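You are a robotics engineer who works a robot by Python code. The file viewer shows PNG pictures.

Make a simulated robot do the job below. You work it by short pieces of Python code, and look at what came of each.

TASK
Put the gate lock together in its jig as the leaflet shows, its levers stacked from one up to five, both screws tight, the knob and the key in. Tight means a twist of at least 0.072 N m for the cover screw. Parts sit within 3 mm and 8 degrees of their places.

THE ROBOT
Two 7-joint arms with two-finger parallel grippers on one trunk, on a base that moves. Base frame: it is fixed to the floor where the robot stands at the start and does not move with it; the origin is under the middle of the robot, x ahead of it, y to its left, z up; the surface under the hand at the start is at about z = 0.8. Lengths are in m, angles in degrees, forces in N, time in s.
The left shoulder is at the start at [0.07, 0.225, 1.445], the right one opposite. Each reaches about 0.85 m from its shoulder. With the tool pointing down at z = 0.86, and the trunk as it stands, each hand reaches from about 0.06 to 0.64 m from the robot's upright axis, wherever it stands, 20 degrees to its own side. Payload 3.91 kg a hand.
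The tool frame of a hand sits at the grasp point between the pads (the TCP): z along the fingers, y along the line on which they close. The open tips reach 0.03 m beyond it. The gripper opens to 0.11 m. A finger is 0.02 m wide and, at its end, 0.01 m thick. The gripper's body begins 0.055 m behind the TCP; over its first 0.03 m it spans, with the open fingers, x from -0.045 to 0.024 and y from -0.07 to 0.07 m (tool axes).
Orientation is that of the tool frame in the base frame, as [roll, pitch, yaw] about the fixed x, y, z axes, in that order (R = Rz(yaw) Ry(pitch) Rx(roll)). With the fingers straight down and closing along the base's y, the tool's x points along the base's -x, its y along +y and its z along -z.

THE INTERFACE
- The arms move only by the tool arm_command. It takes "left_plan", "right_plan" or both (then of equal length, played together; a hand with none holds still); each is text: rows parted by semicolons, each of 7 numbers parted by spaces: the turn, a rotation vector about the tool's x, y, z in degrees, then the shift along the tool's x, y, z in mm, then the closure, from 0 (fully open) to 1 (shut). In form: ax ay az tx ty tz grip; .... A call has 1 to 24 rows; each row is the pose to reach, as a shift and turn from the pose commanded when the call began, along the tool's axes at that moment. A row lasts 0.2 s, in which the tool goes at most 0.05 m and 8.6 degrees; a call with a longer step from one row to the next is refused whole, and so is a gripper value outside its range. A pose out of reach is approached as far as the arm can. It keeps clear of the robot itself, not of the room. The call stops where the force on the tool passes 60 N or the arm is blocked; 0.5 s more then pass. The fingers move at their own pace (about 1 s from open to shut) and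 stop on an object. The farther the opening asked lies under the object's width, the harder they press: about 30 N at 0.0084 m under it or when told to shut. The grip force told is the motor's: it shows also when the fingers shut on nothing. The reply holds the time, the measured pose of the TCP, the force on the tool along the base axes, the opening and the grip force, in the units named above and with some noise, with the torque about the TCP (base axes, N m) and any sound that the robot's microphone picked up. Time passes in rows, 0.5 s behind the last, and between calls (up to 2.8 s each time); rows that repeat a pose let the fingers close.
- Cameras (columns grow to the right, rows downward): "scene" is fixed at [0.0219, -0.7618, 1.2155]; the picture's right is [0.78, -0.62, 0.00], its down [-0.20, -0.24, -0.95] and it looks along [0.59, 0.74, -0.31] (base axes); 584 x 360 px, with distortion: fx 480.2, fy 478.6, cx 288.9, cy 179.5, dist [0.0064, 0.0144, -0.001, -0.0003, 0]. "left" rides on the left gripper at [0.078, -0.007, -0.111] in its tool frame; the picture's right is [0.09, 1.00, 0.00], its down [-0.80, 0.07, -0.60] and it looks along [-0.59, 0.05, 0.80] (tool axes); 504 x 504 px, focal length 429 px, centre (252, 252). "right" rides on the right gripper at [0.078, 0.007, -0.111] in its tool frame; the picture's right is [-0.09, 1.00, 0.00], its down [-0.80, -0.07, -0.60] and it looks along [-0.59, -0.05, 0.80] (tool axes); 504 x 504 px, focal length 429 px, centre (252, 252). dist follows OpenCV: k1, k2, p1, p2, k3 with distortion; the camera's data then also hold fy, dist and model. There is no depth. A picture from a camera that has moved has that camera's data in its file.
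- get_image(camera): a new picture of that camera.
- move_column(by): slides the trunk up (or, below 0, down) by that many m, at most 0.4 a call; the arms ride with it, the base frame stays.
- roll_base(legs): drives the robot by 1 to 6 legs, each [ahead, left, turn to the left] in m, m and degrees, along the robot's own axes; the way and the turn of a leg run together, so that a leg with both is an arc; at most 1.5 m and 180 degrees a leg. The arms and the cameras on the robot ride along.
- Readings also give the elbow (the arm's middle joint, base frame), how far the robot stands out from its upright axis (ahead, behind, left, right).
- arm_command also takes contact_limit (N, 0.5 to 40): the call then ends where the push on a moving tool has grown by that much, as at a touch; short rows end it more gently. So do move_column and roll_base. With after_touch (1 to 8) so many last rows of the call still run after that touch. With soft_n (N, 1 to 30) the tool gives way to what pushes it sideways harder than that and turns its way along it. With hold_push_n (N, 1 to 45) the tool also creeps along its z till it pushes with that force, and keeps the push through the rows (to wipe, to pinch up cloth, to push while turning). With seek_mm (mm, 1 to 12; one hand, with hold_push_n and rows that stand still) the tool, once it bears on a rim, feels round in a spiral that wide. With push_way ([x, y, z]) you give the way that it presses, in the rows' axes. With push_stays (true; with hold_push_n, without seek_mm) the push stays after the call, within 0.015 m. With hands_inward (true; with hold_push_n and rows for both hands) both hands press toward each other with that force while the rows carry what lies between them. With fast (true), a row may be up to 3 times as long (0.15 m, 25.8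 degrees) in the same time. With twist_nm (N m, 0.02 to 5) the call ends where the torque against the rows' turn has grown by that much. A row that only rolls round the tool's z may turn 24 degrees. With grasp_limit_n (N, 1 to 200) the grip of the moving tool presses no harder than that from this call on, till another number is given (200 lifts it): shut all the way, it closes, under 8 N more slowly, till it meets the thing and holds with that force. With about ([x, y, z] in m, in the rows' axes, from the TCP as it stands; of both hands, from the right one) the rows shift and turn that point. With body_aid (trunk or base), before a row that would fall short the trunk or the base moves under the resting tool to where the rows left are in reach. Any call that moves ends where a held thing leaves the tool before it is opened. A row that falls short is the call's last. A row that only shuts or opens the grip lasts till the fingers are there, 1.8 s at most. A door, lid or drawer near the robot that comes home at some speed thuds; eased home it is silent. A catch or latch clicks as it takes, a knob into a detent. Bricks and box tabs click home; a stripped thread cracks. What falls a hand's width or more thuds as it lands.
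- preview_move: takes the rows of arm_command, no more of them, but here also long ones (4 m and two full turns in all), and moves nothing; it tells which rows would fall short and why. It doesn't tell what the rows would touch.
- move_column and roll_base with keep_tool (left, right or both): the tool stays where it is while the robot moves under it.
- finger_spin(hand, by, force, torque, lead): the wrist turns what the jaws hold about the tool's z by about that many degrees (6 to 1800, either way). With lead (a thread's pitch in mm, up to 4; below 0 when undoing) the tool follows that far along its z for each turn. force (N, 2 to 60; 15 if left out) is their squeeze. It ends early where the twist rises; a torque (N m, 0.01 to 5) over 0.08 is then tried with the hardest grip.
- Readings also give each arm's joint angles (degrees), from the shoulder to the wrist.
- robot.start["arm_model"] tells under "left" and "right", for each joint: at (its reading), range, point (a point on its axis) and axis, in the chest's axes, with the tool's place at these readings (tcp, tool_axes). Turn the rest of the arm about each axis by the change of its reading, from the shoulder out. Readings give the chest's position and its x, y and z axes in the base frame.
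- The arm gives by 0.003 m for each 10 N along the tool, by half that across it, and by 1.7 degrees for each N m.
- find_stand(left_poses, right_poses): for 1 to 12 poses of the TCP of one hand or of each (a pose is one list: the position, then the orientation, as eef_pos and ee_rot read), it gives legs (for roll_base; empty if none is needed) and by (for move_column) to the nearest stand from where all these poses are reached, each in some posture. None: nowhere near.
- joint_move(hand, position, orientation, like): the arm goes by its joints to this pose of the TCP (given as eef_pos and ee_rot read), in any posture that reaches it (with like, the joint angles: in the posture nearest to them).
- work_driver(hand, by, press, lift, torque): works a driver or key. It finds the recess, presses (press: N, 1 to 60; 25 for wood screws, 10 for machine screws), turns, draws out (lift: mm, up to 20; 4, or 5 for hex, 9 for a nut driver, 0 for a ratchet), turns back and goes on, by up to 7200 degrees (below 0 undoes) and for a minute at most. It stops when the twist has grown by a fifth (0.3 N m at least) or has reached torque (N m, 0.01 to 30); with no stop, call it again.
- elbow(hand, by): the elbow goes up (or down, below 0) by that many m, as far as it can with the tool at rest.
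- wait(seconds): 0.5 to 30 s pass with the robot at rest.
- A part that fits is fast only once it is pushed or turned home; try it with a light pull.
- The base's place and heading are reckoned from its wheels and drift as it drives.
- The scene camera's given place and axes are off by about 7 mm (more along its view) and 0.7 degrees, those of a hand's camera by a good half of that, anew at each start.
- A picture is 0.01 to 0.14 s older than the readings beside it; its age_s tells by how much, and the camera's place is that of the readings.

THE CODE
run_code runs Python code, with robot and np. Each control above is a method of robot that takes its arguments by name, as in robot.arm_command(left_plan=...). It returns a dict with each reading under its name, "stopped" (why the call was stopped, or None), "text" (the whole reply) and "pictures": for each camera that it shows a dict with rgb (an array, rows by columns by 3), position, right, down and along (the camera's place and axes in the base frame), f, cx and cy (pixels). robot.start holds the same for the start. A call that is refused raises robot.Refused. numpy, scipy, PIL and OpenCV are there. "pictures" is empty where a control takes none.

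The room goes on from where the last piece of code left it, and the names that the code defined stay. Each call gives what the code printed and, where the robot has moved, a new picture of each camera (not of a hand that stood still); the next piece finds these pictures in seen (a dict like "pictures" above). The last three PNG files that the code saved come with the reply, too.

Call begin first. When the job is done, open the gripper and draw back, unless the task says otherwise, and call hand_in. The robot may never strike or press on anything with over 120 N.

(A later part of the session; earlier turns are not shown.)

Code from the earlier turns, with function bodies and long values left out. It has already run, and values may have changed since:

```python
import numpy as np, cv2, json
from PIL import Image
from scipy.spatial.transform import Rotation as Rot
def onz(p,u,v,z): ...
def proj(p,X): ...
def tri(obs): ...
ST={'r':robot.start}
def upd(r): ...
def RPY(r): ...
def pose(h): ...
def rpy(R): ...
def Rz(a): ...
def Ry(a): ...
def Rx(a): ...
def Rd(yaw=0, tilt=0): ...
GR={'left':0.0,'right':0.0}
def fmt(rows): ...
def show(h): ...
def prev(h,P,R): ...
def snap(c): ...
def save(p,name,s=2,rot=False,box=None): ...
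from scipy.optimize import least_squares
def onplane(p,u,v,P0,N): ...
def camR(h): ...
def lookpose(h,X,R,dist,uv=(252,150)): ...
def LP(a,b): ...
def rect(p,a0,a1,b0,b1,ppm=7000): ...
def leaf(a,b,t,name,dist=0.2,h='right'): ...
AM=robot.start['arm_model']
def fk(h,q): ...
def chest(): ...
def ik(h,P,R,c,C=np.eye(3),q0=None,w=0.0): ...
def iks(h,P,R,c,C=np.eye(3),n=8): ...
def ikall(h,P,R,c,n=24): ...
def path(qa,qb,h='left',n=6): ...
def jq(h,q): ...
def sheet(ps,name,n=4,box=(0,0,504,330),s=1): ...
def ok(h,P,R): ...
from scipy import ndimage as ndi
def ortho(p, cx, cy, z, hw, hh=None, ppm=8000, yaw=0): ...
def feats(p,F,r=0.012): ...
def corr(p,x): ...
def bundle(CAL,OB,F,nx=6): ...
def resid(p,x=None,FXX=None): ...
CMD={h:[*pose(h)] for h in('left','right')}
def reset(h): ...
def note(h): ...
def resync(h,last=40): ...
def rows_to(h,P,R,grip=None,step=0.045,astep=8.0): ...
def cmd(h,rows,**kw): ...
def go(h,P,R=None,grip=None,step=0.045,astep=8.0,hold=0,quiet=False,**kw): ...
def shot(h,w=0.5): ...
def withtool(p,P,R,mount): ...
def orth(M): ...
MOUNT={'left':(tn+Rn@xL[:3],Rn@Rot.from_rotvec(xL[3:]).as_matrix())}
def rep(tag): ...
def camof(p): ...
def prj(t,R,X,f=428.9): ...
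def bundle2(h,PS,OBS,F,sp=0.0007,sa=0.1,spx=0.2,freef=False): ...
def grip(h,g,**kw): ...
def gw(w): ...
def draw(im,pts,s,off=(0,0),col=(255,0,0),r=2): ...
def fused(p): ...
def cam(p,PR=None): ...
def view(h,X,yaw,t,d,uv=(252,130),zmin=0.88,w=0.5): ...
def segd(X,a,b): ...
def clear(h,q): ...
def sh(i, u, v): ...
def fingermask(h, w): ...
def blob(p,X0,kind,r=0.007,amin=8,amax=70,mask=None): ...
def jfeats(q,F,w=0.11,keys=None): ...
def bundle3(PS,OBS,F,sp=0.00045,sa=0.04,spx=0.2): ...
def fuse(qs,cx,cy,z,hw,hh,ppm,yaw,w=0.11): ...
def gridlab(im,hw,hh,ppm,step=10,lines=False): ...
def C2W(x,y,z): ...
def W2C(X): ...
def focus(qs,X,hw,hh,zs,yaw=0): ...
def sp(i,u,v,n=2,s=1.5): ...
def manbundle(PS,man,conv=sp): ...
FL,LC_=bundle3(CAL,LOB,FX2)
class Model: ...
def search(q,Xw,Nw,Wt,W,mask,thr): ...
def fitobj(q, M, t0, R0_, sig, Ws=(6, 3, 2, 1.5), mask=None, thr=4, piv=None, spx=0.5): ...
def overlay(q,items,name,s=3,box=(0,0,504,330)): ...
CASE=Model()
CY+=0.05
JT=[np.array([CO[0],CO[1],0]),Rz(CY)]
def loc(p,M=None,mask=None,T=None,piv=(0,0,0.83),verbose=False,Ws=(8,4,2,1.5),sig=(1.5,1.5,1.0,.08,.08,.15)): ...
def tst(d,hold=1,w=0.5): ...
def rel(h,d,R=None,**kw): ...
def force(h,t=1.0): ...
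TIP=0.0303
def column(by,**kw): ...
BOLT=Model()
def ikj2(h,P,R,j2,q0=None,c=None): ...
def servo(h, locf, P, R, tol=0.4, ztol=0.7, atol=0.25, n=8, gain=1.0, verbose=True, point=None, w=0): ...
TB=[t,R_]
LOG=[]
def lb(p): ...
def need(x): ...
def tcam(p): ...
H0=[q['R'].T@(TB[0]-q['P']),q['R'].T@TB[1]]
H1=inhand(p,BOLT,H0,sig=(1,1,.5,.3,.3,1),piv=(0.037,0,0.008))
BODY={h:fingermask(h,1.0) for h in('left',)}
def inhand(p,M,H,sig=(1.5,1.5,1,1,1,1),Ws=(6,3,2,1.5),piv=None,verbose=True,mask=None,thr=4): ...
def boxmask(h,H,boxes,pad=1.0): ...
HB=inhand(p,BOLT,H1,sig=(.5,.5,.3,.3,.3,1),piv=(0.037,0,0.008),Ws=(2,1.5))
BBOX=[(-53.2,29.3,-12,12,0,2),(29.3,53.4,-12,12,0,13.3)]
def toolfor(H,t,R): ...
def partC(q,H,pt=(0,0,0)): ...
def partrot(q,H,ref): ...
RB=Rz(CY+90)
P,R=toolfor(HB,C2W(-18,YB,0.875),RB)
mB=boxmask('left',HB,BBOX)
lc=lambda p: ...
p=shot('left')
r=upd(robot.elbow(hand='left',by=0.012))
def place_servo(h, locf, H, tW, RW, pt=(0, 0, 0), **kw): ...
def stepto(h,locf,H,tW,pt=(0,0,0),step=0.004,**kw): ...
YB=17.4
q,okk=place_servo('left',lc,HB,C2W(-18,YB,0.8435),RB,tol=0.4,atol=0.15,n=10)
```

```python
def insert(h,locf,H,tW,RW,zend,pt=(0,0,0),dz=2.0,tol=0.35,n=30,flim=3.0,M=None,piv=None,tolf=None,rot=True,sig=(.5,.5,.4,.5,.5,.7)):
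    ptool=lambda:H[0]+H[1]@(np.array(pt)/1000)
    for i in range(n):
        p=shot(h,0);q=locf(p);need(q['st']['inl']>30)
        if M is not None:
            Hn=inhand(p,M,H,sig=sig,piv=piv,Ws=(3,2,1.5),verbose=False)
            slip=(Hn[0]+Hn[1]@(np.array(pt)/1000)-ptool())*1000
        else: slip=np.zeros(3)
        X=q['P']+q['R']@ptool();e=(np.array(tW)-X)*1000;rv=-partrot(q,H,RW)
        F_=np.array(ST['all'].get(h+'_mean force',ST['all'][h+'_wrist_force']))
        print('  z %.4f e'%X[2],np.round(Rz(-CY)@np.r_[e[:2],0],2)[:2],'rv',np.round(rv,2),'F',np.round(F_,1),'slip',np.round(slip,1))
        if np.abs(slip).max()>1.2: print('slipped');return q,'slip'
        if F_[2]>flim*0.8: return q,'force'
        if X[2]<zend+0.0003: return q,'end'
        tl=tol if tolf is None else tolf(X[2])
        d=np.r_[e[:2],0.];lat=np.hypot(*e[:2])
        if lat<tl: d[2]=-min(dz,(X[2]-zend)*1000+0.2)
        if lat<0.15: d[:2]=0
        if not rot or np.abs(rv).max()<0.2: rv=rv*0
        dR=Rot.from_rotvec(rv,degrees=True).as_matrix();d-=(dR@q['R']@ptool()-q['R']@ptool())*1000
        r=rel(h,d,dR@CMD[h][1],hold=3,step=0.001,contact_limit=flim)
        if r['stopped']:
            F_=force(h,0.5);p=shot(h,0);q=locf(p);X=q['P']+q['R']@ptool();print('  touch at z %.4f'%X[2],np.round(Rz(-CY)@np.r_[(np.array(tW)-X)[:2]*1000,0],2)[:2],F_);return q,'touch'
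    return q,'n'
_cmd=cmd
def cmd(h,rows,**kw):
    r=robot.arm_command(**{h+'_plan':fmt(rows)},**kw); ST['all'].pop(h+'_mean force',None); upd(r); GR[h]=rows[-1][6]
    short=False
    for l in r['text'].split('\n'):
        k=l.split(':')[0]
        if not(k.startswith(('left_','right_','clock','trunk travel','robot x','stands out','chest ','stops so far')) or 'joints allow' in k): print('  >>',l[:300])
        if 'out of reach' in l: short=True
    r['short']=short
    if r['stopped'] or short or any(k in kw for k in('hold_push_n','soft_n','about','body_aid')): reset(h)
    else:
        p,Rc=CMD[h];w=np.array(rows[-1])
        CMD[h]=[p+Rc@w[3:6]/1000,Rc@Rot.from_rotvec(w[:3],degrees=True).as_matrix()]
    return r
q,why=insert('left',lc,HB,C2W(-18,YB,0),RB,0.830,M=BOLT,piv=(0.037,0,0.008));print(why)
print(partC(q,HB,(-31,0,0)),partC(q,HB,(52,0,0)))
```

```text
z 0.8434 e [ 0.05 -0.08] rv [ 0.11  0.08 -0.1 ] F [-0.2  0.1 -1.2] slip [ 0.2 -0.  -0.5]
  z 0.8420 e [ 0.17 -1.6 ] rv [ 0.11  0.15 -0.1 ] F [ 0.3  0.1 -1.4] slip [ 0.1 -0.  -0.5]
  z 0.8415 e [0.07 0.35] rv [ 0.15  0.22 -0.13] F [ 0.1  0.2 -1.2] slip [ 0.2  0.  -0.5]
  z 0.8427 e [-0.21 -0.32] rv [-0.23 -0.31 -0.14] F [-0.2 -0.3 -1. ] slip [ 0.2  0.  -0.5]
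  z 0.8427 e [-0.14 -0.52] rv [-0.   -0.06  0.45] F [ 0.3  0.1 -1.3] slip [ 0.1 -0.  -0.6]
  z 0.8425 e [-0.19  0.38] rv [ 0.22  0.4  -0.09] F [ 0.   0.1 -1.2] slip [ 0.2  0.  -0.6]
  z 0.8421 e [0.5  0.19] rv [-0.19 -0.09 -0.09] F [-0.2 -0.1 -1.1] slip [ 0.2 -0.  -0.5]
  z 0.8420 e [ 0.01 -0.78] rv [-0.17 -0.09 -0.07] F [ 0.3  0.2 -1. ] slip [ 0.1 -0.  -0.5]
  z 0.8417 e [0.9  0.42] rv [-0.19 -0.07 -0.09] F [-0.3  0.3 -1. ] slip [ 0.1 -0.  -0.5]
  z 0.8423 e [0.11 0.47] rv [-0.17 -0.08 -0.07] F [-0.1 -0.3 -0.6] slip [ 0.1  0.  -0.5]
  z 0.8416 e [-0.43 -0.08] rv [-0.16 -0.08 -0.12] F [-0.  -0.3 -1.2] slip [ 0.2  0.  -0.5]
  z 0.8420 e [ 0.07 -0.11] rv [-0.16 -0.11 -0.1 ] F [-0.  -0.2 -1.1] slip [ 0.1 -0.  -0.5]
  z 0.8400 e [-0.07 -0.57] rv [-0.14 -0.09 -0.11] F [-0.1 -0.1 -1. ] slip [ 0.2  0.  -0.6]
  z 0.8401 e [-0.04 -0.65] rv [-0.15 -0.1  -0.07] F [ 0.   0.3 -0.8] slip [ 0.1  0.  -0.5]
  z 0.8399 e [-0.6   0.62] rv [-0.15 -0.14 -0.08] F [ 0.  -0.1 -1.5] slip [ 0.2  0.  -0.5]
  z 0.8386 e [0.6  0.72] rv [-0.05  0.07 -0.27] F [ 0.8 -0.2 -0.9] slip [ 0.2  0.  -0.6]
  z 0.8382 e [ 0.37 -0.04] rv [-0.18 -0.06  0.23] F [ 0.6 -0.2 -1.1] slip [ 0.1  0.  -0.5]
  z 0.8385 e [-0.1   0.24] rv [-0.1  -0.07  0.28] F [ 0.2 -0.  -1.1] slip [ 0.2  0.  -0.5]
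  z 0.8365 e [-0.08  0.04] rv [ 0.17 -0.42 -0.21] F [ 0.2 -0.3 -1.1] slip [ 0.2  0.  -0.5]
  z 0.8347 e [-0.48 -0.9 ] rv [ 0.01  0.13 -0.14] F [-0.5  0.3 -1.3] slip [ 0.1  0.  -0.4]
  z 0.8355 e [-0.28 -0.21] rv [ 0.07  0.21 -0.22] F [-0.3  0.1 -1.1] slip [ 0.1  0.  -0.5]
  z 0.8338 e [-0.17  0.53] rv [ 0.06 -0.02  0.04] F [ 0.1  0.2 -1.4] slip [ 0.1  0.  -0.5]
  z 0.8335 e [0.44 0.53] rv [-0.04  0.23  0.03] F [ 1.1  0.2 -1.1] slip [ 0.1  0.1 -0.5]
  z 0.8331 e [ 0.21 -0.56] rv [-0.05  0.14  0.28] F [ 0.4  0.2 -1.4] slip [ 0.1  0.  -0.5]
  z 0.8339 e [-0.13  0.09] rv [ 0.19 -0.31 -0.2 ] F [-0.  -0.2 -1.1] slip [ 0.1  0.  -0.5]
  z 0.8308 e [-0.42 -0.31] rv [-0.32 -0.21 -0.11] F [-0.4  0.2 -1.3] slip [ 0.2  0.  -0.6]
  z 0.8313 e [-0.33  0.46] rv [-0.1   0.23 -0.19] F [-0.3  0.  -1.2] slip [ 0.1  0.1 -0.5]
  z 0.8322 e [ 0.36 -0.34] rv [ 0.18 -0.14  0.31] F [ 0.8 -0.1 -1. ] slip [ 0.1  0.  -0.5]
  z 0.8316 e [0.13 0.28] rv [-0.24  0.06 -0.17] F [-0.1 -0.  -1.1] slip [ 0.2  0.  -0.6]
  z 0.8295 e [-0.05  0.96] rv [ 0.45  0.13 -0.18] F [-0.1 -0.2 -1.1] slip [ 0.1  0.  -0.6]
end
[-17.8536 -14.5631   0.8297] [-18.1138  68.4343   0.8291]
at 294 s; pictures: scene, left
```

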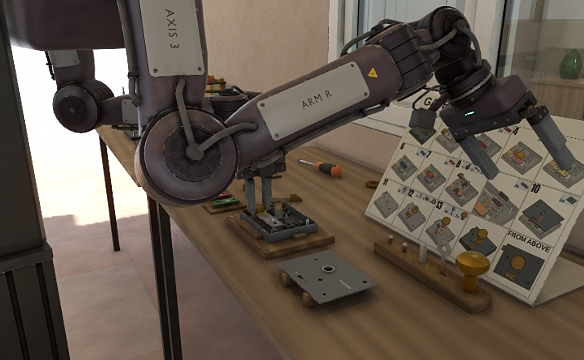

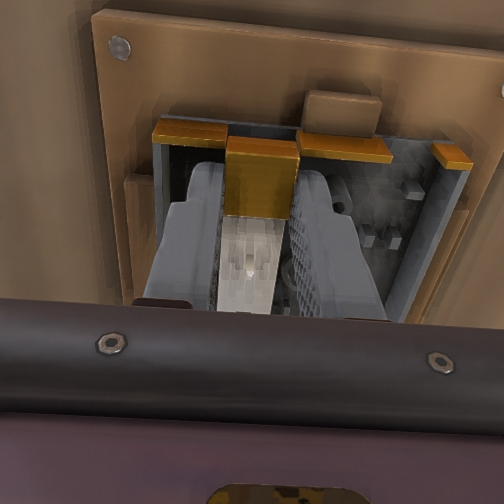

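```python
def insert(h,locf,H,tW,RW,zend,pt=(0,0,0),dz=2.0,tol=0.35,n=30,flim=3.0,M=None,piv=None,tolf=None,rtol=0.4,gain=0.55,sig=(.5,.5,.4,.5,.5,.7),sliplim=1.3):
    ptool=lambda:H[0]+H[1]@(np.array(pt)/1000)
    for i in range(n):
        p=shot(h,0);q=locf(p);need(q['st']['inl']>30)
        if M is not None:
            Hn=inhand(p,M,H,sig=sig,piv=piv,Ws=(3,2,1.5),verbose=False)
            slip=(Hn[0]+Hn[1]@(np.array(pt)/1000)-ptool())*1000
        else: slip=np.zeros(3)
        X=q['P']+q['R']@ptool();e=(np.array(tW)-X)*1000;rv=-partrot(q,H,RW)
        F_=np.array(ST['all'].get(h+'_mean force',ST['all'][h+'_wrist_force']))
        print('  z %.4f e'%X[2],np.round(Rz(-CY)@np.r_[e[:2],0],2)[:2],'rv',np.round(rv,2),'F',np.round(F_,1),'slip',np.round(slip,1))
        if np.abs(slip).max()>sliplim: print('slipped');return q,'slip'
        if F_[2]>flim*0.7: return q,'force'
        if X[2]<zend+0.0003: return q,'end'
        tl=tol if tolf is None else tolf(X[2])
        d=np.r_[e[:2]*gain,0.];lat=np.hypot(*e[:2])
        if lat<tl: d[2]=-min(dz,(X[2]-zend)*1000+0.2)
        if lat<0.15: d[:2]=0
        rv=rv*0.6*(np.abs(rv)>rtol)
        dR=Rot.from_rotvec(rv,degrees=True).as_matrix();d-=(dR@q['R']@ptool()-q['R']@ptool())*1000
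        r=rel(h,d,dR@CMD[h][1],hold=3,step=0.001,contact_limit=flim)
        if r['stopped']:
            F_=force(h,0.5);p=shot(h,0);q=locf(p);X=q['P']+q['R']@ptool();print('  touch at z %.4f'%X[2],np.round(Rz(-CY)@np.r_[(np.array(tW)-X)[:2]*1000,0],2)[:2],F_);return q,'touch'
    return q,'n'
YB=17.1
q,why=insert('left',lc,HB,C2W(-18,YB,0),RB,0.816,M=BOLT,piv=(0.037,0,0.008),tol=0.8);print(why)
print(partC(q,HB,(-31,0,0)),partC(q,HB,(52,0,0)))
```

```text
z 0.8295 e [-0.05  0.66] rv [ 0.45  0.12 -0.18] F [-0.1 -0.2 -1.1] slip [ 0.1  0.1 -0.5]
  z 0.8286 e [ 0.29 -0.07] rv [0.02 0.29 0.18] F [-0.1  0.1 -1.2] slip [ 0.2  0.  -0.6]
  z 0.8267 e [-0.27 -0.07] rv [0.09 0.17 0.18] F [ 0.  -0.2 -1.4] slip [ 0.2  0.1 -0.6]
  z 0.8239 e [ 0.27 -0.76] rv [0.05 0.25 0.18] F [ 0.3 -0.1 -1. ] slip [ 0.2  0.1 -0.5]
  z 0.8233 e [ 0.21 -0.38] rv [0.05 0.25 0.18] F [-0.1  0.4 -1.1] slip [ 0.2  0.  -0.6]
  z 0.8217 e [0.21 0.2 ] rv [-0.02  0.19  0.21] F [ 0.4 -0.3 -1.2] slip [ 0.2  0.1 -0.6]
  z 0.8194 e [0.3 0.8] rv [-0.01  0.21  0.18] F [-0.1  0.4 -1.3] slip [ 0.1  0.1 -0.5]
  z 0.8193 e [0.26 0.72] rv [-0.04  0.23  0.18] F [-0.1  0.  -1.5] slip [ 0.2  0.1 -0.5]
  >> stopped in row 3 (left hand): the force on the tool changed by as much as was asked; the commanded pose now lies on the row's line, as far along as the tool got
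  touch at z 0.8188 [-0.59 -0.33] [-0.5  0.1 -1.1]
touch
[-17.5124 -13.5684   0.8187] [-17.2365  69.4311   0.8188]
at 305 s; pictures: scene, left
```

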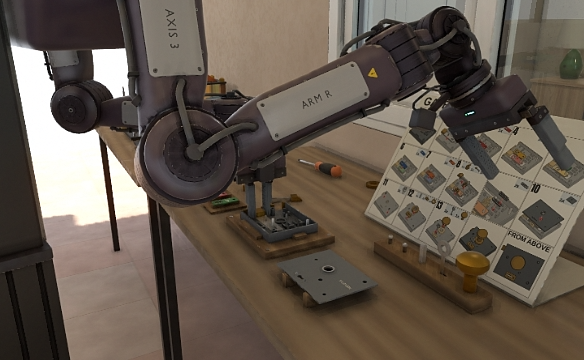

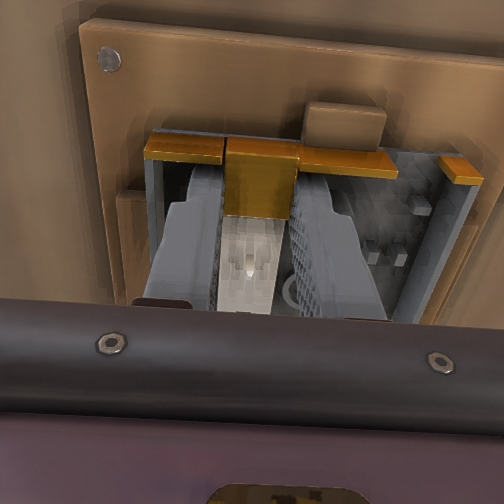

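```python
grip('left',gw(0.0266));show('left')
rel('left',(0,0,20),step=0.002,hold=1,contact_limit=4);show('left')
rel('left',(0,0,25),step=0.01)
go('left',C2W(-18,15,0.90),Rd(CY-90),grip=gw(0.1),step=0.015,hold=3)
CASE0=CASE
p=shot('left');q=loc(p,verbose=True)
t,R_,s_=fitobj(q,BOLT,C2W(-18,17.1,0.8185),RB,[1,1,.5,.3,.3,1],mask=fingermask('left',0.1));print(s_['n'],s_['inl'],s_['rms'],np.round(s_['v'],2),W2C(t))
overlay(q,[(t+BOLT.X@R_.T,(255,0,0))],'a.png')
```

```text
left pos [0.5661, 0.0268, 0.8544] rot [179.7, 0.1, 79.9] F [0.1, 0.4, 0.1] T [-0.01, 0.01, 0.03] w 0.0262 gf 0.0 t 305.9
left pos [0.5647, 0.0269, 0.8754] rot [179.7, 0.1, 79.9] F [-0.2, -0.4, -0.4] T [0.03, 0.0, 0.01] w 0.0262 gf 0.0 t 308.7
left pos [0.5602, -0.0126, 0.9007] rot [-179.7, 0.2, 80.0] F [-0.1, -0.5, -0.5] T [0.01, -0.02, -0.02] w 0.1001 gf 0.0 t 310.8
loc 572 548 0.2 [ 0.12 -0.7   0.47  0.04 -0.   -0.15] [0.03 0.04 0.09 0.06 0.06 0.03]
264 253 0.3 [ 0.49 -0.09  0.68 -0.03 -0.04  0.51] [-17.9148  17.5932   0.8192]
at 311 s; pictures: scene, left, a.png
```

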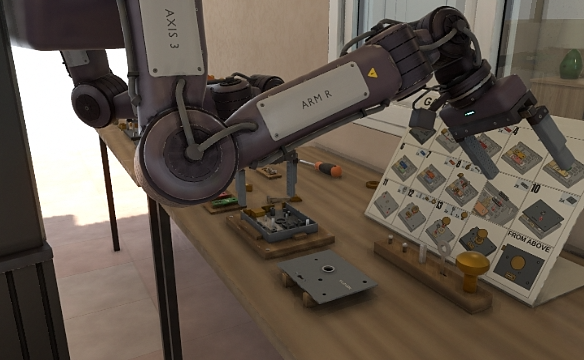

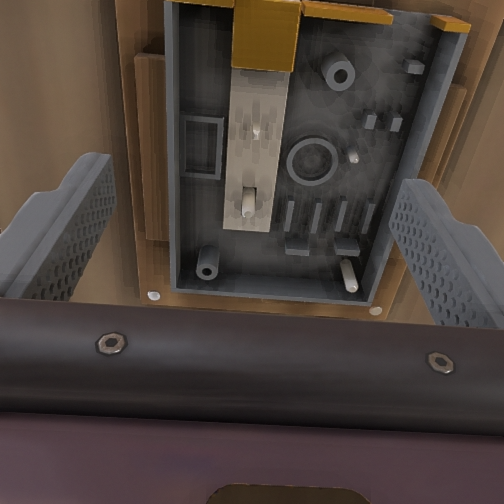

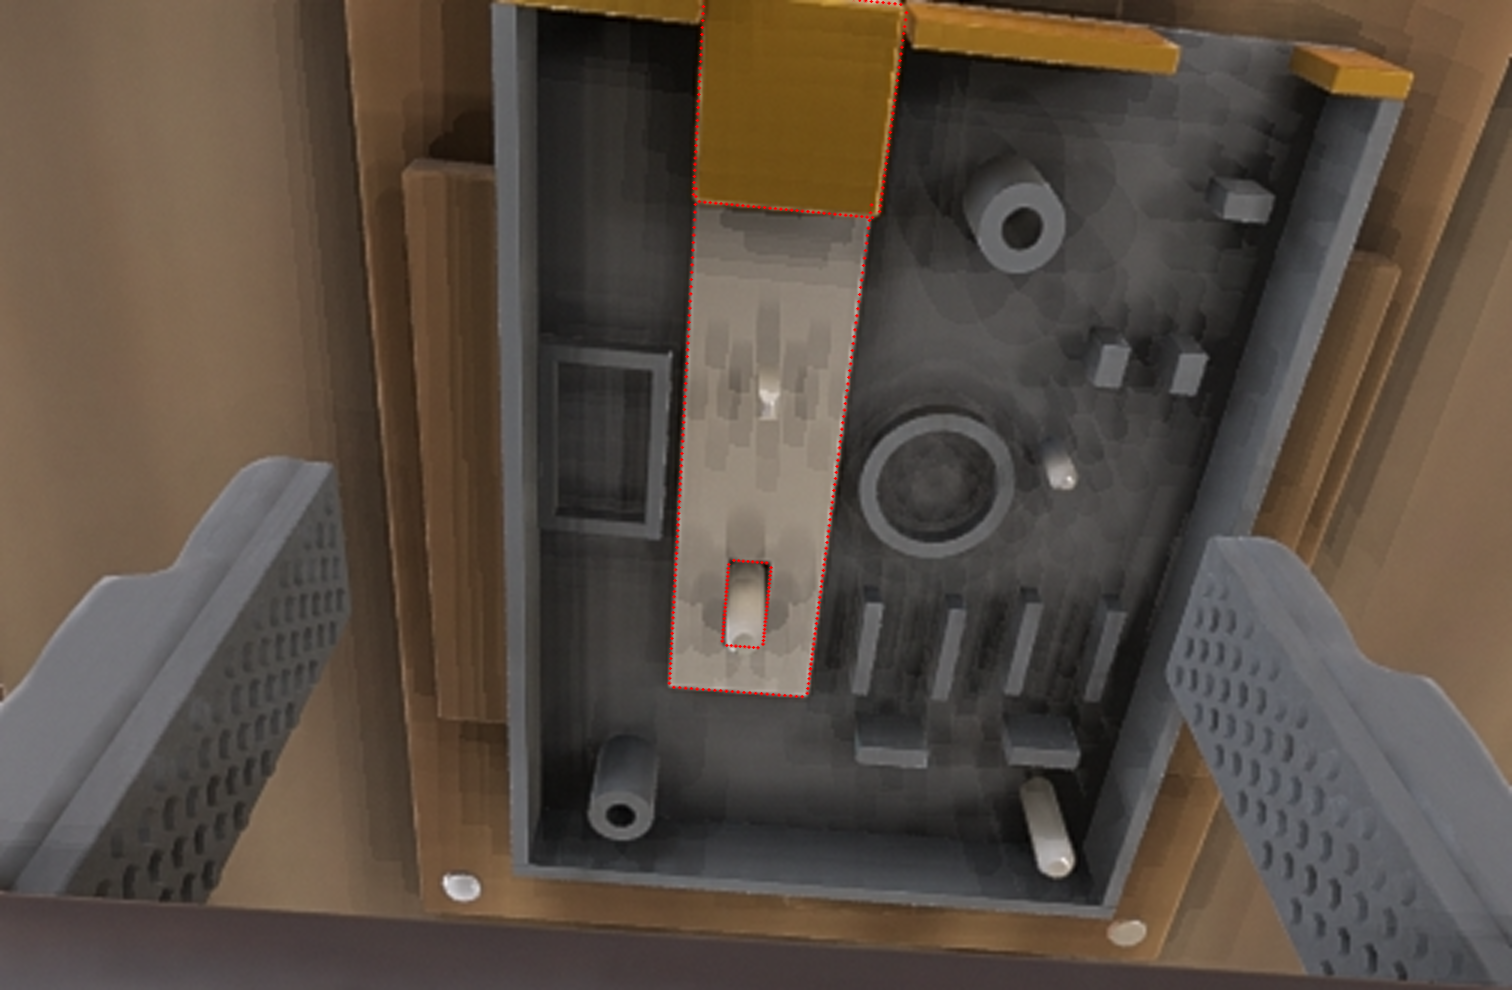

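```python
rel('left',(0,0,20),step=0.015)
column(0.075)
print(ST['all']['left_joint angles'],pose('left')[0])
COL={'1':(160,40,40),'2':(205,160,35),'3':(45,120,50),'4':(40,65,145),'5':(190,90,30)}
WL={'1':np.array([1,-1.2,0.]),'2':np.array([.4,.6,-1.]),'3':np.array([-1,1.2,-.2]),'4':np.array([-.8,-.2,1.]),'5':np.array([1,-.3,-.7])}
def levermodel(n):
    w=WL[n];m=Model()
    m.seg((-4,12,0),(49,12,0),(0,-1,0),w,'side').seg((-4,-12,0),(49,-12,0),(0,1,0),w,'side')
    m.seg((-8.1,-8,0),(-8.1,8,0),(1,0,0),w,'end',0.7).seg((53.3,-8,0),(53.3,8,0),(-1,0,0),w,'end',0.7)
    m.circ((0,0,0),3.35,-1,w,'hole',32)
    m.rect(30.8,47.5,-6.25,6.25,0,-1,w,'win',0.7,sides='01')
    for x0,x1 in((30.8,37.4),(40.8,47.5)): m.rect(x0,x1,-6.25,6.25,0,-1,w,'win',0.7,sides='23')
    return m.done()
LM={n:levermodel(n) for n in '12345'}
TL={n:[FL['h'+n]*[1,1,0]+[0,0,0.8162],Rz(169.7)] for n in '12345'}
for n in '12345':
    out=[]
    for q in LC_:
        t,R_,s_=fitobj(q,LM[n],*TL[n],[1,1,.1,.05,.05,2],mask=fingermask('left',0.11))
        if s_['inl']>120: out.append(s_['v'])
    print(n,len(out),np.round(np.median(out,0),2),np.round(np.std(out,0),2))
    v=np.median(out,0);TL[n]=[TL[n][0]+TL[n][1]@v[:3]/1000,TL[n][1]@Rz(v[5])]
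def levgrasp(n,z):
    return (TL[n][0]+TL[n][1]@[0.022,0,0])*[1,1,0]+[0,0,z],Rd(rpy(TL[n][1])[2]-180)
P,R=levgrasp('1',0.90)
need(ok('left',P,R));go('left',P,R,grip=gw(0.036),step=0.03,hold=2);print(ST['all']['left_joint angles'])
```

```text
None [0.1981, -0.0027, 1.4418] [-0.936, 0.004]
[13.3, 4.9, -60.4, 94.5, 64.6, -105.8, -104.3] [ 0.5602 -0.0104  0.9951]
1 2 [ 0.13  0.    0.01  0.    0.   -0.3 ] [0.1  0.2  0.   0.   0.   0.08]
2 1 [ 0.06  0.21  0.   -0.   -0.    0.29] [0. 0. 0. 0. 0. 0.]
3 2 [-0.03  0.04 -0.   -0.    0.   -0.16] [0.1  0.03 0.   0.   0.   0.06]
4 2 [ 0.06  0.11  0.01 -0.   -0.    0.07] [0.02 0.17 0.01 0.   0.   0.06]
5 7 [-0.02  0.12  0.01  0.   -0.   -0.09] [0.08 0.12 0.01 0.   0.   0.14]
left pos [0.5644, 0.2129, 0.9007] rot [-180.0, 0.1, 169.0] F [0.2, -0.9, 0.8] T [0.0, -0.01, 0.01] w 0.036 gf 0.1 t 317.1
[-8.0, -8.9, -5.4, 93.0, 65.2, -79.6, -71.7]
at 317 s; pictures: scene, right, left
```

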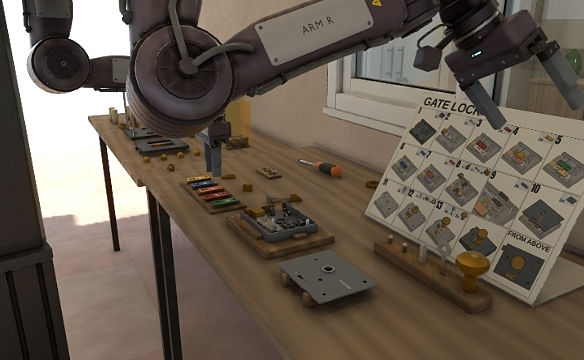

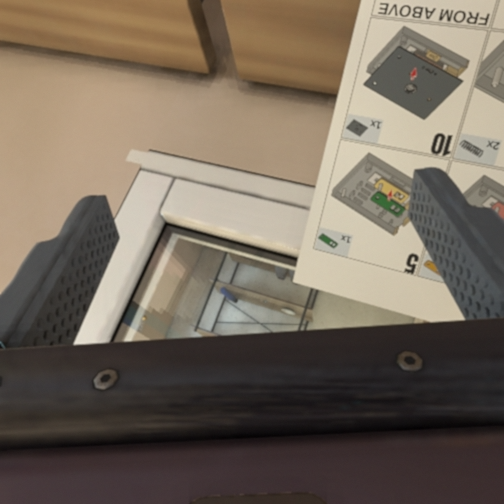

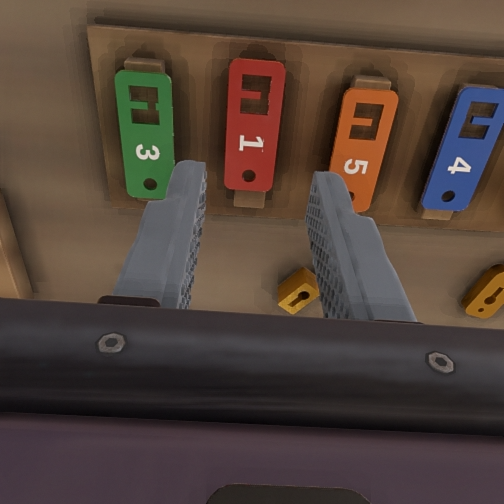

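```python
def ikfix(h,P,R,j,val,q0,c=None):
    c_,C=chest();c=c_ if c is None else c
    rg=np.array(AM[h]['range']);Pl=C.T@(np.array(P)-c);Rl=C.T@R
    def f(q):
        p,r,_,_=fk(h,q);return np.r_[(p-Pl)*1000,Rot.from_matrix(Rl.T@r).as_rotvec()*300,0.5*(q[j]-val)]
    s=least_squares(f,np.clip(q0,rg[:,0]+.1,rg[:,1]-.1),bounds=(rg[:,0],rg[:,1]),max_nfev=100)
    return np.round(s.x,1),round(np.linalg.norm(s.fun[:6]),2)
def family(h,P,R,vals=range(60,-81,-20),q0=None,c=None):
    q=np.array(ST['all'][h+'_joint angles']) if q0 is None else np.array(q0,float);out={}
    for v in vals:
        q,er=ikfix(h,P,R,4,v,q,c);out[v]=q;print(q,er,np.round(fk(h,q)[2][3],3))
    return out
fam=family('left',P,R);print()
fam2=family('left',C2W(-18,8,0.87),Rd(CY-90))
```

```text
[ -8.7  -7.3  -6.5  93.1  60.  -80.6 -64.8] 0.0 [ 0.042  0.184 -0.297]
[-12.2  -3.1  -7.3  96.3  40.  -83.1 -43.9] 0.0 [ 0.024  0.206 -0.297]
[-14.2  -0.9  -5.3  98.2  20.  -83.9 -25.5] 0.0 [ 0.013  0.218 -0.296]
[-14.8   0.6  -2.4  98.9   0.  -84.1  -8.1] 0.0 [ 0.01   0.227 -0.296]
[-14.1   2.    0.5  98.2 -20.  -83.9   9.3] 0.0 [ 0.014  0.235 -0.296]
[-11.9   4.    2.4  96.4 -40.  -83.1  27.6] 0.0 [ 0.025  0.246 -0.297]
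[ -8.1   7.9   1.6  93.1 -60.  -80.6  48.6] 0.0 [ 0.046  0.266 -0.297]
[  1.6  24.3 -16.2  89.5 -76.8 -65.5  81.9] 0.53 [ 0.094  0.343 -0.275]

[  -2.6  -22.   -27.2   69.4   60.   -66.  -129.8] 0.0 [ 0.073  0.104 -0.276]
[  -1.4  -10.   -37.7   74.5   40.   -76.4 -101.5] 0.0 [ 0.076  0.16  -0.294]
[ -0.5  -4.5 -39.5  77.3  20.  -79.2 -80.3] 0.0 [ 0.08   0.188 -0.298]
[  1.2  -1.1 -39.4  78.3  -0.  -79.9 -60.8] 0.0 [ 0.089  0.206 -0.3  ]
[  4.2   1.2 -39.4  77.3 -20.  -79.2 -41.3] 0.0 [ 0.105  0.218 -0.298]
[  9.5   3.2 -41.5  74.5 -40.  -76.4 -20.2] 0.0 [ 0.132  0.228 -0.294]
[ 21.1   6.4 -53.3  69.4 -60.  -66.    8.2] 0.0 [ 0.187  0.242 -0.276]
[ 35.2   8.7 -73.7  67.6 -65.9 -49.7  29.2] 1.3 [ 0.245  0.251 -0.241]
at 317 s; pictures: none, as the robot has not moved
```

```python
def repost(h,j5,stages=3):
    P,R=CMD[h];q=np.array(ST['all'][h+'_joint angles']);a=q[4]
    for v in np.linspace(a,j5,stages+1)[1:]:
        q,er=ikfix(h,P,R,4,v,q);need(er<1)
        r=upd(robot.joint_move(hand=h,position=[float(x) for x in P],orientation=[float(x) for x in rpy(R)],like=[float(x) for x in q]))
        if r['stopped'] or 'leant' in r['text']: print(r['text']);break
    upd(robot.wait(seconds=0.5));reset(h);print(ST['all'][h+'_joint angles'],pose(h)[0])
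rel('left',(0,0,30),step=0.015);repost('left',-30)
def lockon(h,M,T,p=None,sig=(3,3,.3,.05,.05,2)):
    p=p or shot(h,0);q=cam(p);w=ST['all'][h+'_grip_width']
    t,R_,s_=fitobj(q,M,*T,sig,Ws=(8,4,2,1.5),mask=fingermask(h,w));print('lockon',s_['n'],s_['inl'],s_['rms'],np.round(s_['v'],2))
    return [t,R_],s_
def approach(h,M,T,Pg,Rg,heights=(0.035,0.018),mininl=60,piv=(0,0,0),tol=0.6,sig=(2,2,.8,.08,.08,.5),ztol=0.5,flim=4):
    def lf(p):
        q=loc(p,M,T=T,piv=piv,sig=sig);LOG.append(q);need(q['st']['inl']>mininl);return q
    for dz in heights:
        q=lf(shot(h,0));rv=Rot.from_matrix(Rg@q['R'].T).as_rotvec();r=rel(h,(Pg+[0,0,dz]-q['P'])*1000,Rot.from_rotvec(rv).as_matrix()@CMD[h][1],step=0.008,hold=2);need(not r['stopped'] and not r['short'])
    q=lf(shot(h,0));e=(Pg+[0,0,0.002]-q['P'])*1000;print('  approach',np.round(e,2));need(np.hypot(*e[:2])<3)
    r=rel(h,e,step=0.004,hold=2,contact_limit=flim);need(not r['stopped'] and not r['short'])
    q,okk=servo(h,lf,Pg,Rg,tol=tol,ztol=ztol,atol=0.45,gain=0.7,n=6)
    return q,[q['R'].T@(T[0]-q['P']),q['R'].T@T[1]]
P,R=levgrasp('1',0.895);go('left',P,R,step=0.015,hold=2,quiet=True)
Pg,Rg=levgrasp('1',0.8162-0.004+TIP)
q,H0=approach('left',LM['1'],TL['1'],Pg,Rg,piv=(0.022,0,0));print(H0[0],ST['all']['left_joint angles'])
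overlay(q,[(TL['1'][0]+LM['1'].X@TL['1'][1].T,(0,255,0))],'a.png')
```

```text
[-14.4, 1.0, -8.5, 103.2, 31.5, -88.3, -33.6] [0.5642 0.2118 0.9297]
  approach [ -0.14  -0.45 -16.26]
  servo [-0.34 -0.28 -1.93] [-0.1  -0.34 -0.06] 96 0.19
  servo [-0.47 -0.77 -0.05] [ 0.19 -0.08  0.01] 88 0.21
  servo [-0.4  -0.58 -0.05] [ 0.2  -0.07 -0.08] 81 0.26
  servo [-0.27  0.91 -0.6 ] [ 0.28 -0.11 -0.12] 82 0.21
  servo [0.94 0.83 0.23] [ 0.24 -0.11 -0.08] 76 0.41
  servo [ 0.49 -0.02  0.56] [ 0.19 -0.09 -0.05] 82 0.17
  servo [-0.07 -1.21  0.22] [ 0.23 -0.06 -0.01] 92 0.23
[-0.0222 -0.0011  0.0261] [-11.5, -7.1, 0.0, 86.5, 24.3, -73.4, -35.4]
at 333 s; pictures: scene, left, a.png
```

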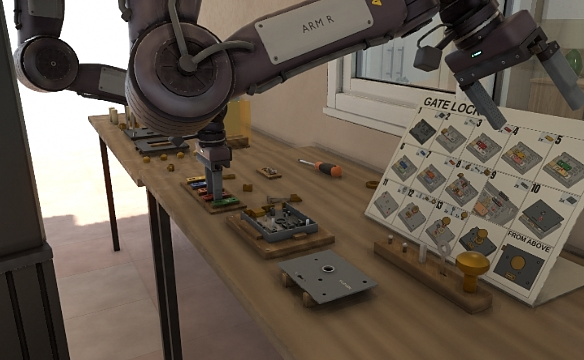

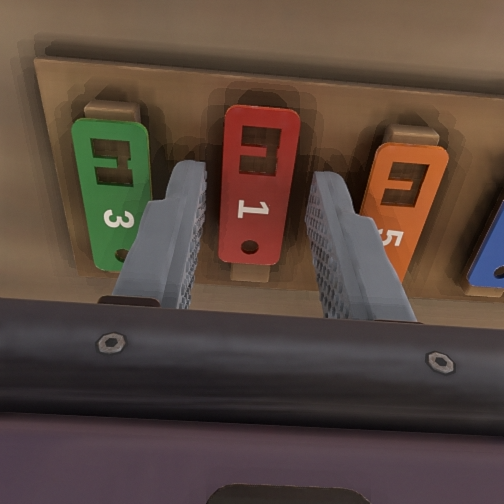

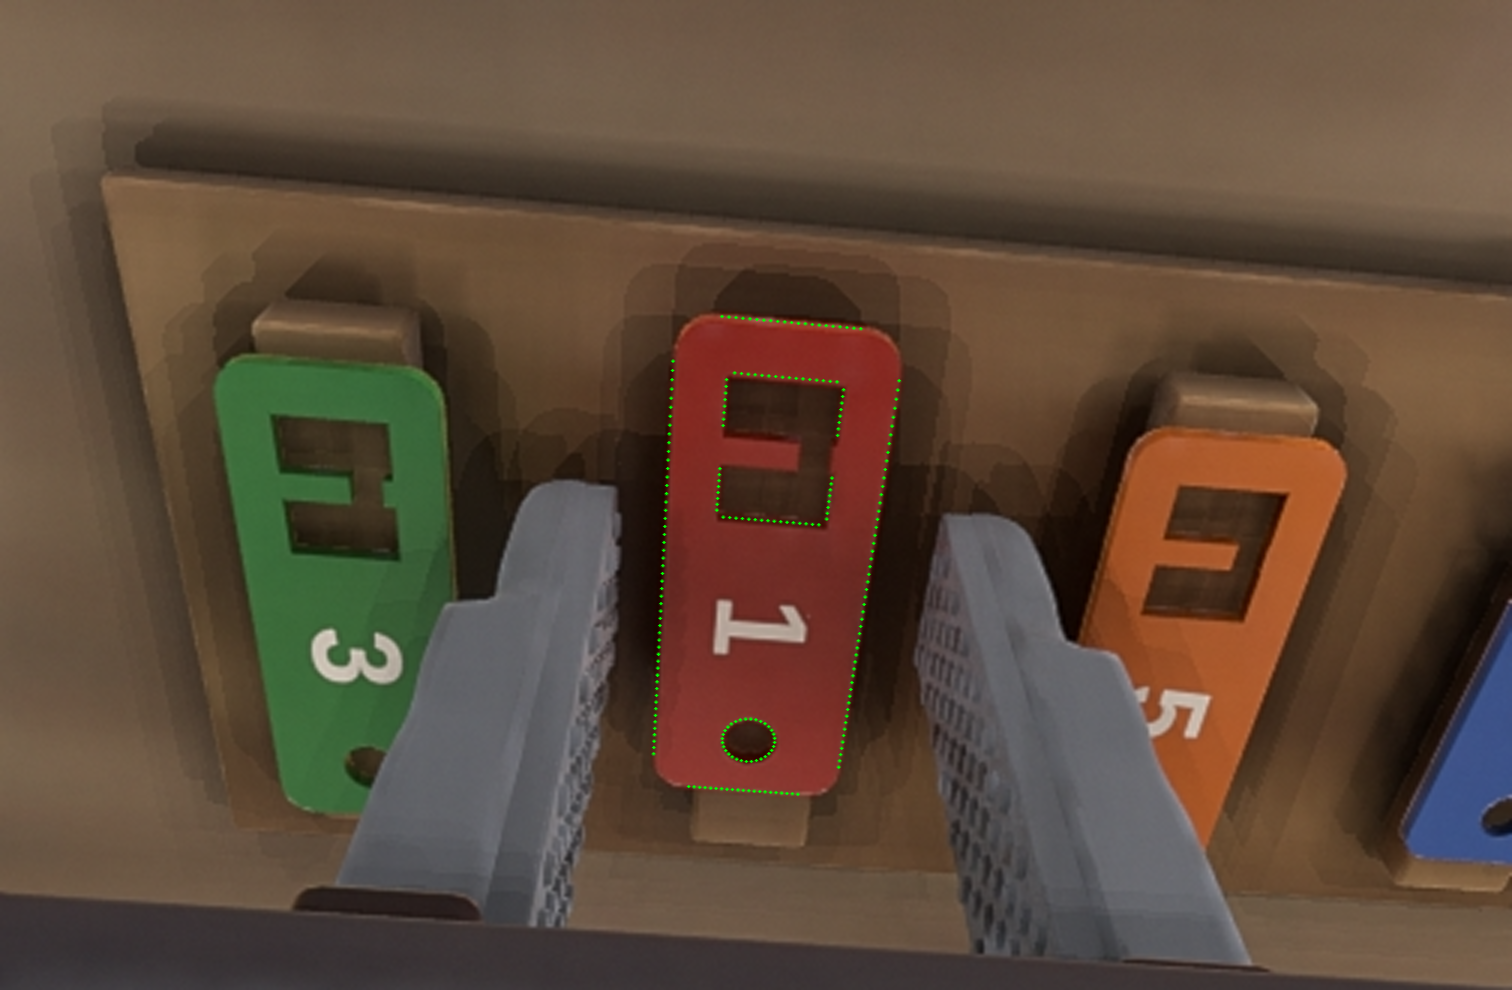

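```python
s_=q['st'];print(s_['n'],len(s_['good']),{t:(int(s_['good'][LM['1'].tag==t].sum()),int((LM['1'].tag==t).sum())) for t in set(LM['1'].tag)})
print(q['rgb'][200,215:230],q['rgb'].dtype)
im=q['rgb'].astype(float);g=np.clip(im@WL['1']*2,0,255).astype(np.uint8)
mk=fingermask('left',0.036)
Image.fromarray(cv2.resize(np.dstack([g,g,mk*128]).astype(np.uint8)[80:330,130:400],None,fx=4,fy=4,interpolation=cv2.INTER_NEAREST)).save('a.png')
```

```text
96 242 {np.str_('end'): (31, 42), np.str_('hole'): (3, 32), np.str_('side'): (47, 104), np.str_('win'): (15, 64)}
[[ 22  10   5]
 [ 21   9   4]
 [ 22   9   3]
 [ 24   9   3]
 [ 26   5   0]
 [ 46  11   6]
 [ 85  36  30]
 [ 98  41  35]
 [100  41  35]
 [100  40  34]
 [100  39  33]
 [103  40  34]
 [103  40  32]
 [106  41  33]
 [111  45  37]] uint8
at 333 s; pictures: a.png
```

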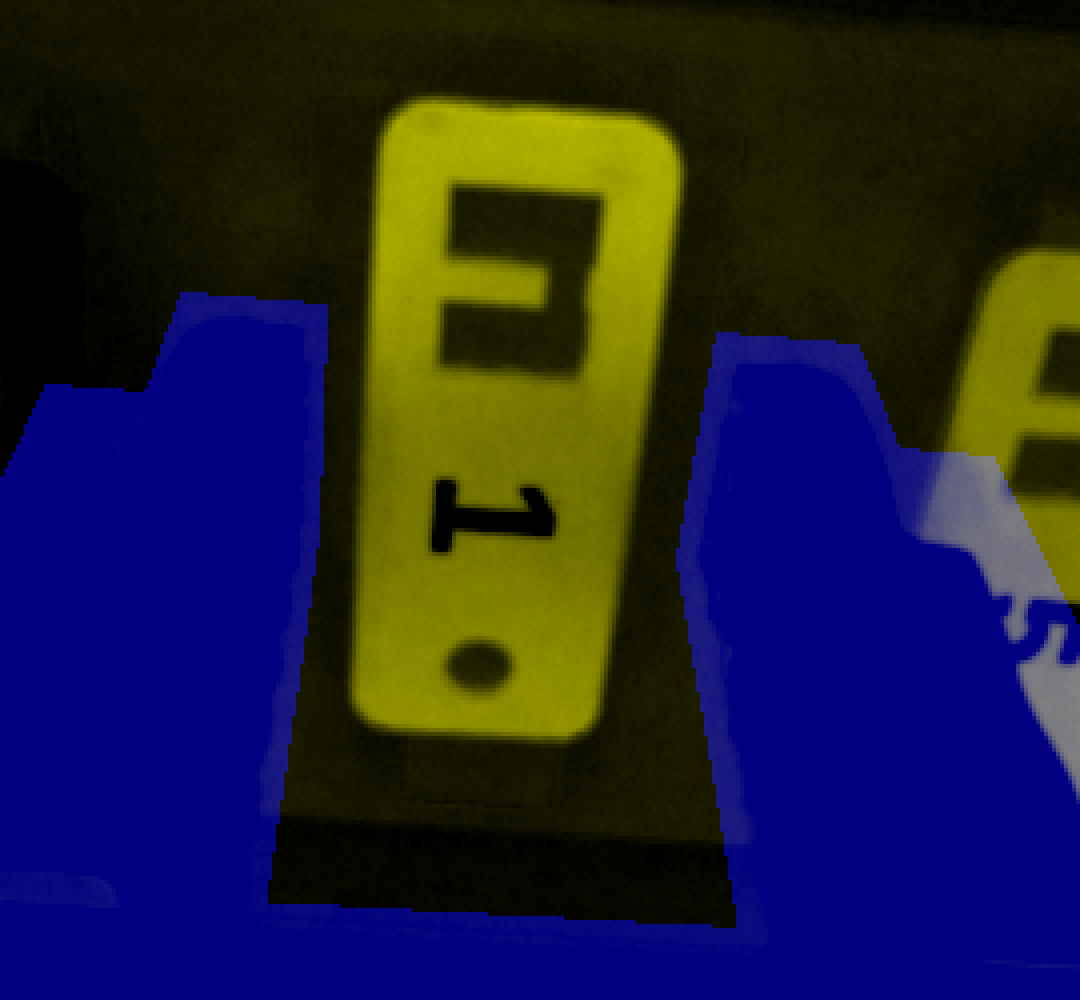

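```python
def search(q,Xw,Nw,Wt,W,mask,thr):
    uv=proj(q,Xw);dn=proj(q,Xw+Nw*1e-4)-uv
    dt=proj(q,Xw+search.T*1e-4)-uv;dt/=np.linalg.norm(dt,axis=1,keepdims=True)
    nn=np.stack([-dt[:,1],dt[:,0]],1);nn*=np.sign((nn*dn).sum(1))[:,None]
    ss=np.arange(-W-1.5,W+1.51,0.25);img=q['rgb'].astype(np.float32);prof=0
    for o in(-1,0,1):
        G=(uv[:,None]+ss[None,:,None]*nn[:,None]+o*0.8*dt[:,None]).astype(np.float32)
        prof=prof+(cv2.remap(img,G[...,0],G[...,1],cv2.INTER_CUBIC)*Wt[:,None]).sum(2)/3
    g=ndi.gaussian_filter1d(prof,2.0,axis=1,order=1,mode='nearest')*4
    pk=(g[:,6:-6]>=g[:,5:-7])&(g[:,6:-6]>=g[:,7:-5])
    gi=np.where(pk,g[:,6:-6]*np.exp(-0.5*(ss[6:-6]/(W*1.2))**2),-1e9);k=gi.argmax(1)+6;i=np.arange(len(k))
    a,b,c=g[i,k-1],g[i,k],g[i,k+1];den=np.minimum(a-2*b+c,-1e-6)
    off=ss[k]+0.25*np.clip(0.5*(a-c)/den,-1,1);pt=uv+off[:,None]*nn
    good=(b>thr)&(b>=a)&(b>=c)&(uv.min(1)>W+1)&(uv[:,0]<img.shape[1]-2-W)&(uv[:,1]<img.shape[0]-2-W)
    if mask is not None:
        for o in(-1.5,1.5):
            ii=np.clip(np.round(pt+o*nn),0,503).astype(int);good&=~mask[ii[:,1],ii[:,0]]
    return pt,nn,good
search.T=None
WL={'1':np.array([1,-.3,0.]),'2':np.array([.5,.6,-.3]),'3':np.array([-.4,1.2,0]),'4':np.array([-.3,0,1.]),'5':np.array([1,0,-.3])}
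LM={n:levermodel(n) for n in '12345'}
for n in '12345':
    out=[]
    for qq in LC_:
        t,R_,s_=fitobj(qq,LM[n],*TL[n],[1,1,.1,.05,.05,2],mask=fingermask('left',0.11))
        if s_['inl']>150: out.append(np.r_[s_['v'],s_['rms']])
    print(n,len(out),np.round(np.median(out,0),2),np.round(np.std(out,0),2))
    v=np.median(out,0);TL[n]=[TL[n][0]+TL[n][1]@v[:3]/1000,TL[n][1]@Rz(v[5])]
q=loc(shot('left',0),LM['1'],T=TL['1'],piv=(0.022,0,0),sig=(2,2,.8,.08,.08,.5),verbose=True)
H0=[q['R'].T@(TL['1'][0]-q['P']),q['R'].T@TL['1'][1]];print(H0[0])
def levpick(n,H0):
    grip('left',gw(0.028));grip('left',1.0);show('left');need(0.02<ST['all']['left_grip_width']<0.025)
    H0=[H0[0]*[1,0,1],H0[1]]
    p=shot('left');H1=inhand(p,LM[n],H0,sig=(1,1,.5,.4,.4,1.5),piv=(0.022,0,0))
    rel('left',(0,0,15),step=0.005,hold=2);show('left')
    p=shot('left');H2=inhand(p,LM[n],H1,sig=(.5,.5,.5,.5,.7,1),piv=(0.022,0,0),Ws=(3,2,1.5))
    return p,H2
p,HL=levpick('1',H0)
overlay(tcam(p),[(HL[0]+LM['1'].X@HL[1].T,(0,255,0))],'a.png',s=5,box=(130,80,400,300))
```

```text
1 11 [-0.11 -0.05  0.02  0.   -0.    0.04  0.23] [0.06 0.05 0.01 0.   0.   0.06 0.06]
2 5 [-0.01  0.07  0.01 -0.01 -0.   -0.2   0.19] [0.1  0.1  0.01 0.   0.   0.1  0.04]
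3 5 [ 0.02 -0.09  0.01  0.01 -0.    0.25  0.26] [0.07 0.06 0.01 0.   0.   0.03 0.07]
4 12 [-0.05 -0.06  0.03 -0.01 -0.   -0.03  0.28] [0.06 0.06 0.01 0.   0.   0.06 0.07]
5 13 [ 0.06 -0.12  0.02 -0.   -0.    0.13  0.25] [0.06 0.05 0.01 0.01 0.   0.04 0.06]
loc 221 219 0.17 [ 0.36  0.49  0.69 -0.   -0.03  0.01] [0.12 0.03 0.21 0.08 0.08 0.09]
[-0.0228 -0.0009  0.0265]
left pos [0.562, 0.211, 0.8436] rot [179.7, 0.1, 169.3] F [0.3, -0.5, 1.0] T [-0.02, 0.01, 0.02] w 0.0231 gf 29.4 t 334.1
inhand 200 172 0.22 t [-23.    -0.1   26.92] rot [-0.3  -0.4  -0.09] dv [-0.24  0.04 -0.29 -0.06 -0.39 -0.15] sd [0.15 0.04 0.28 0.38 0.23 0.11]
left pos [0.5649, 0.2113, 0.8576] rot [179.7, 0.1, 169.3] F [-0.2, -0.1, -0.8] T [-0.01, 0.01, 0.01] w 0.0231 gf 30.2 t 336.0
inhand 189 148 0.22 t [-23.02  -0.09  27.03] rot [-0.34 -0.49 -0.08] dv [-0.02 -0.01 -0.08 -0.04 -0.09  0.  ] sd [0.16 0.04 0.29 0.47 0.27 0.11]
at 337 s; pictures: scene, left, a.png
```

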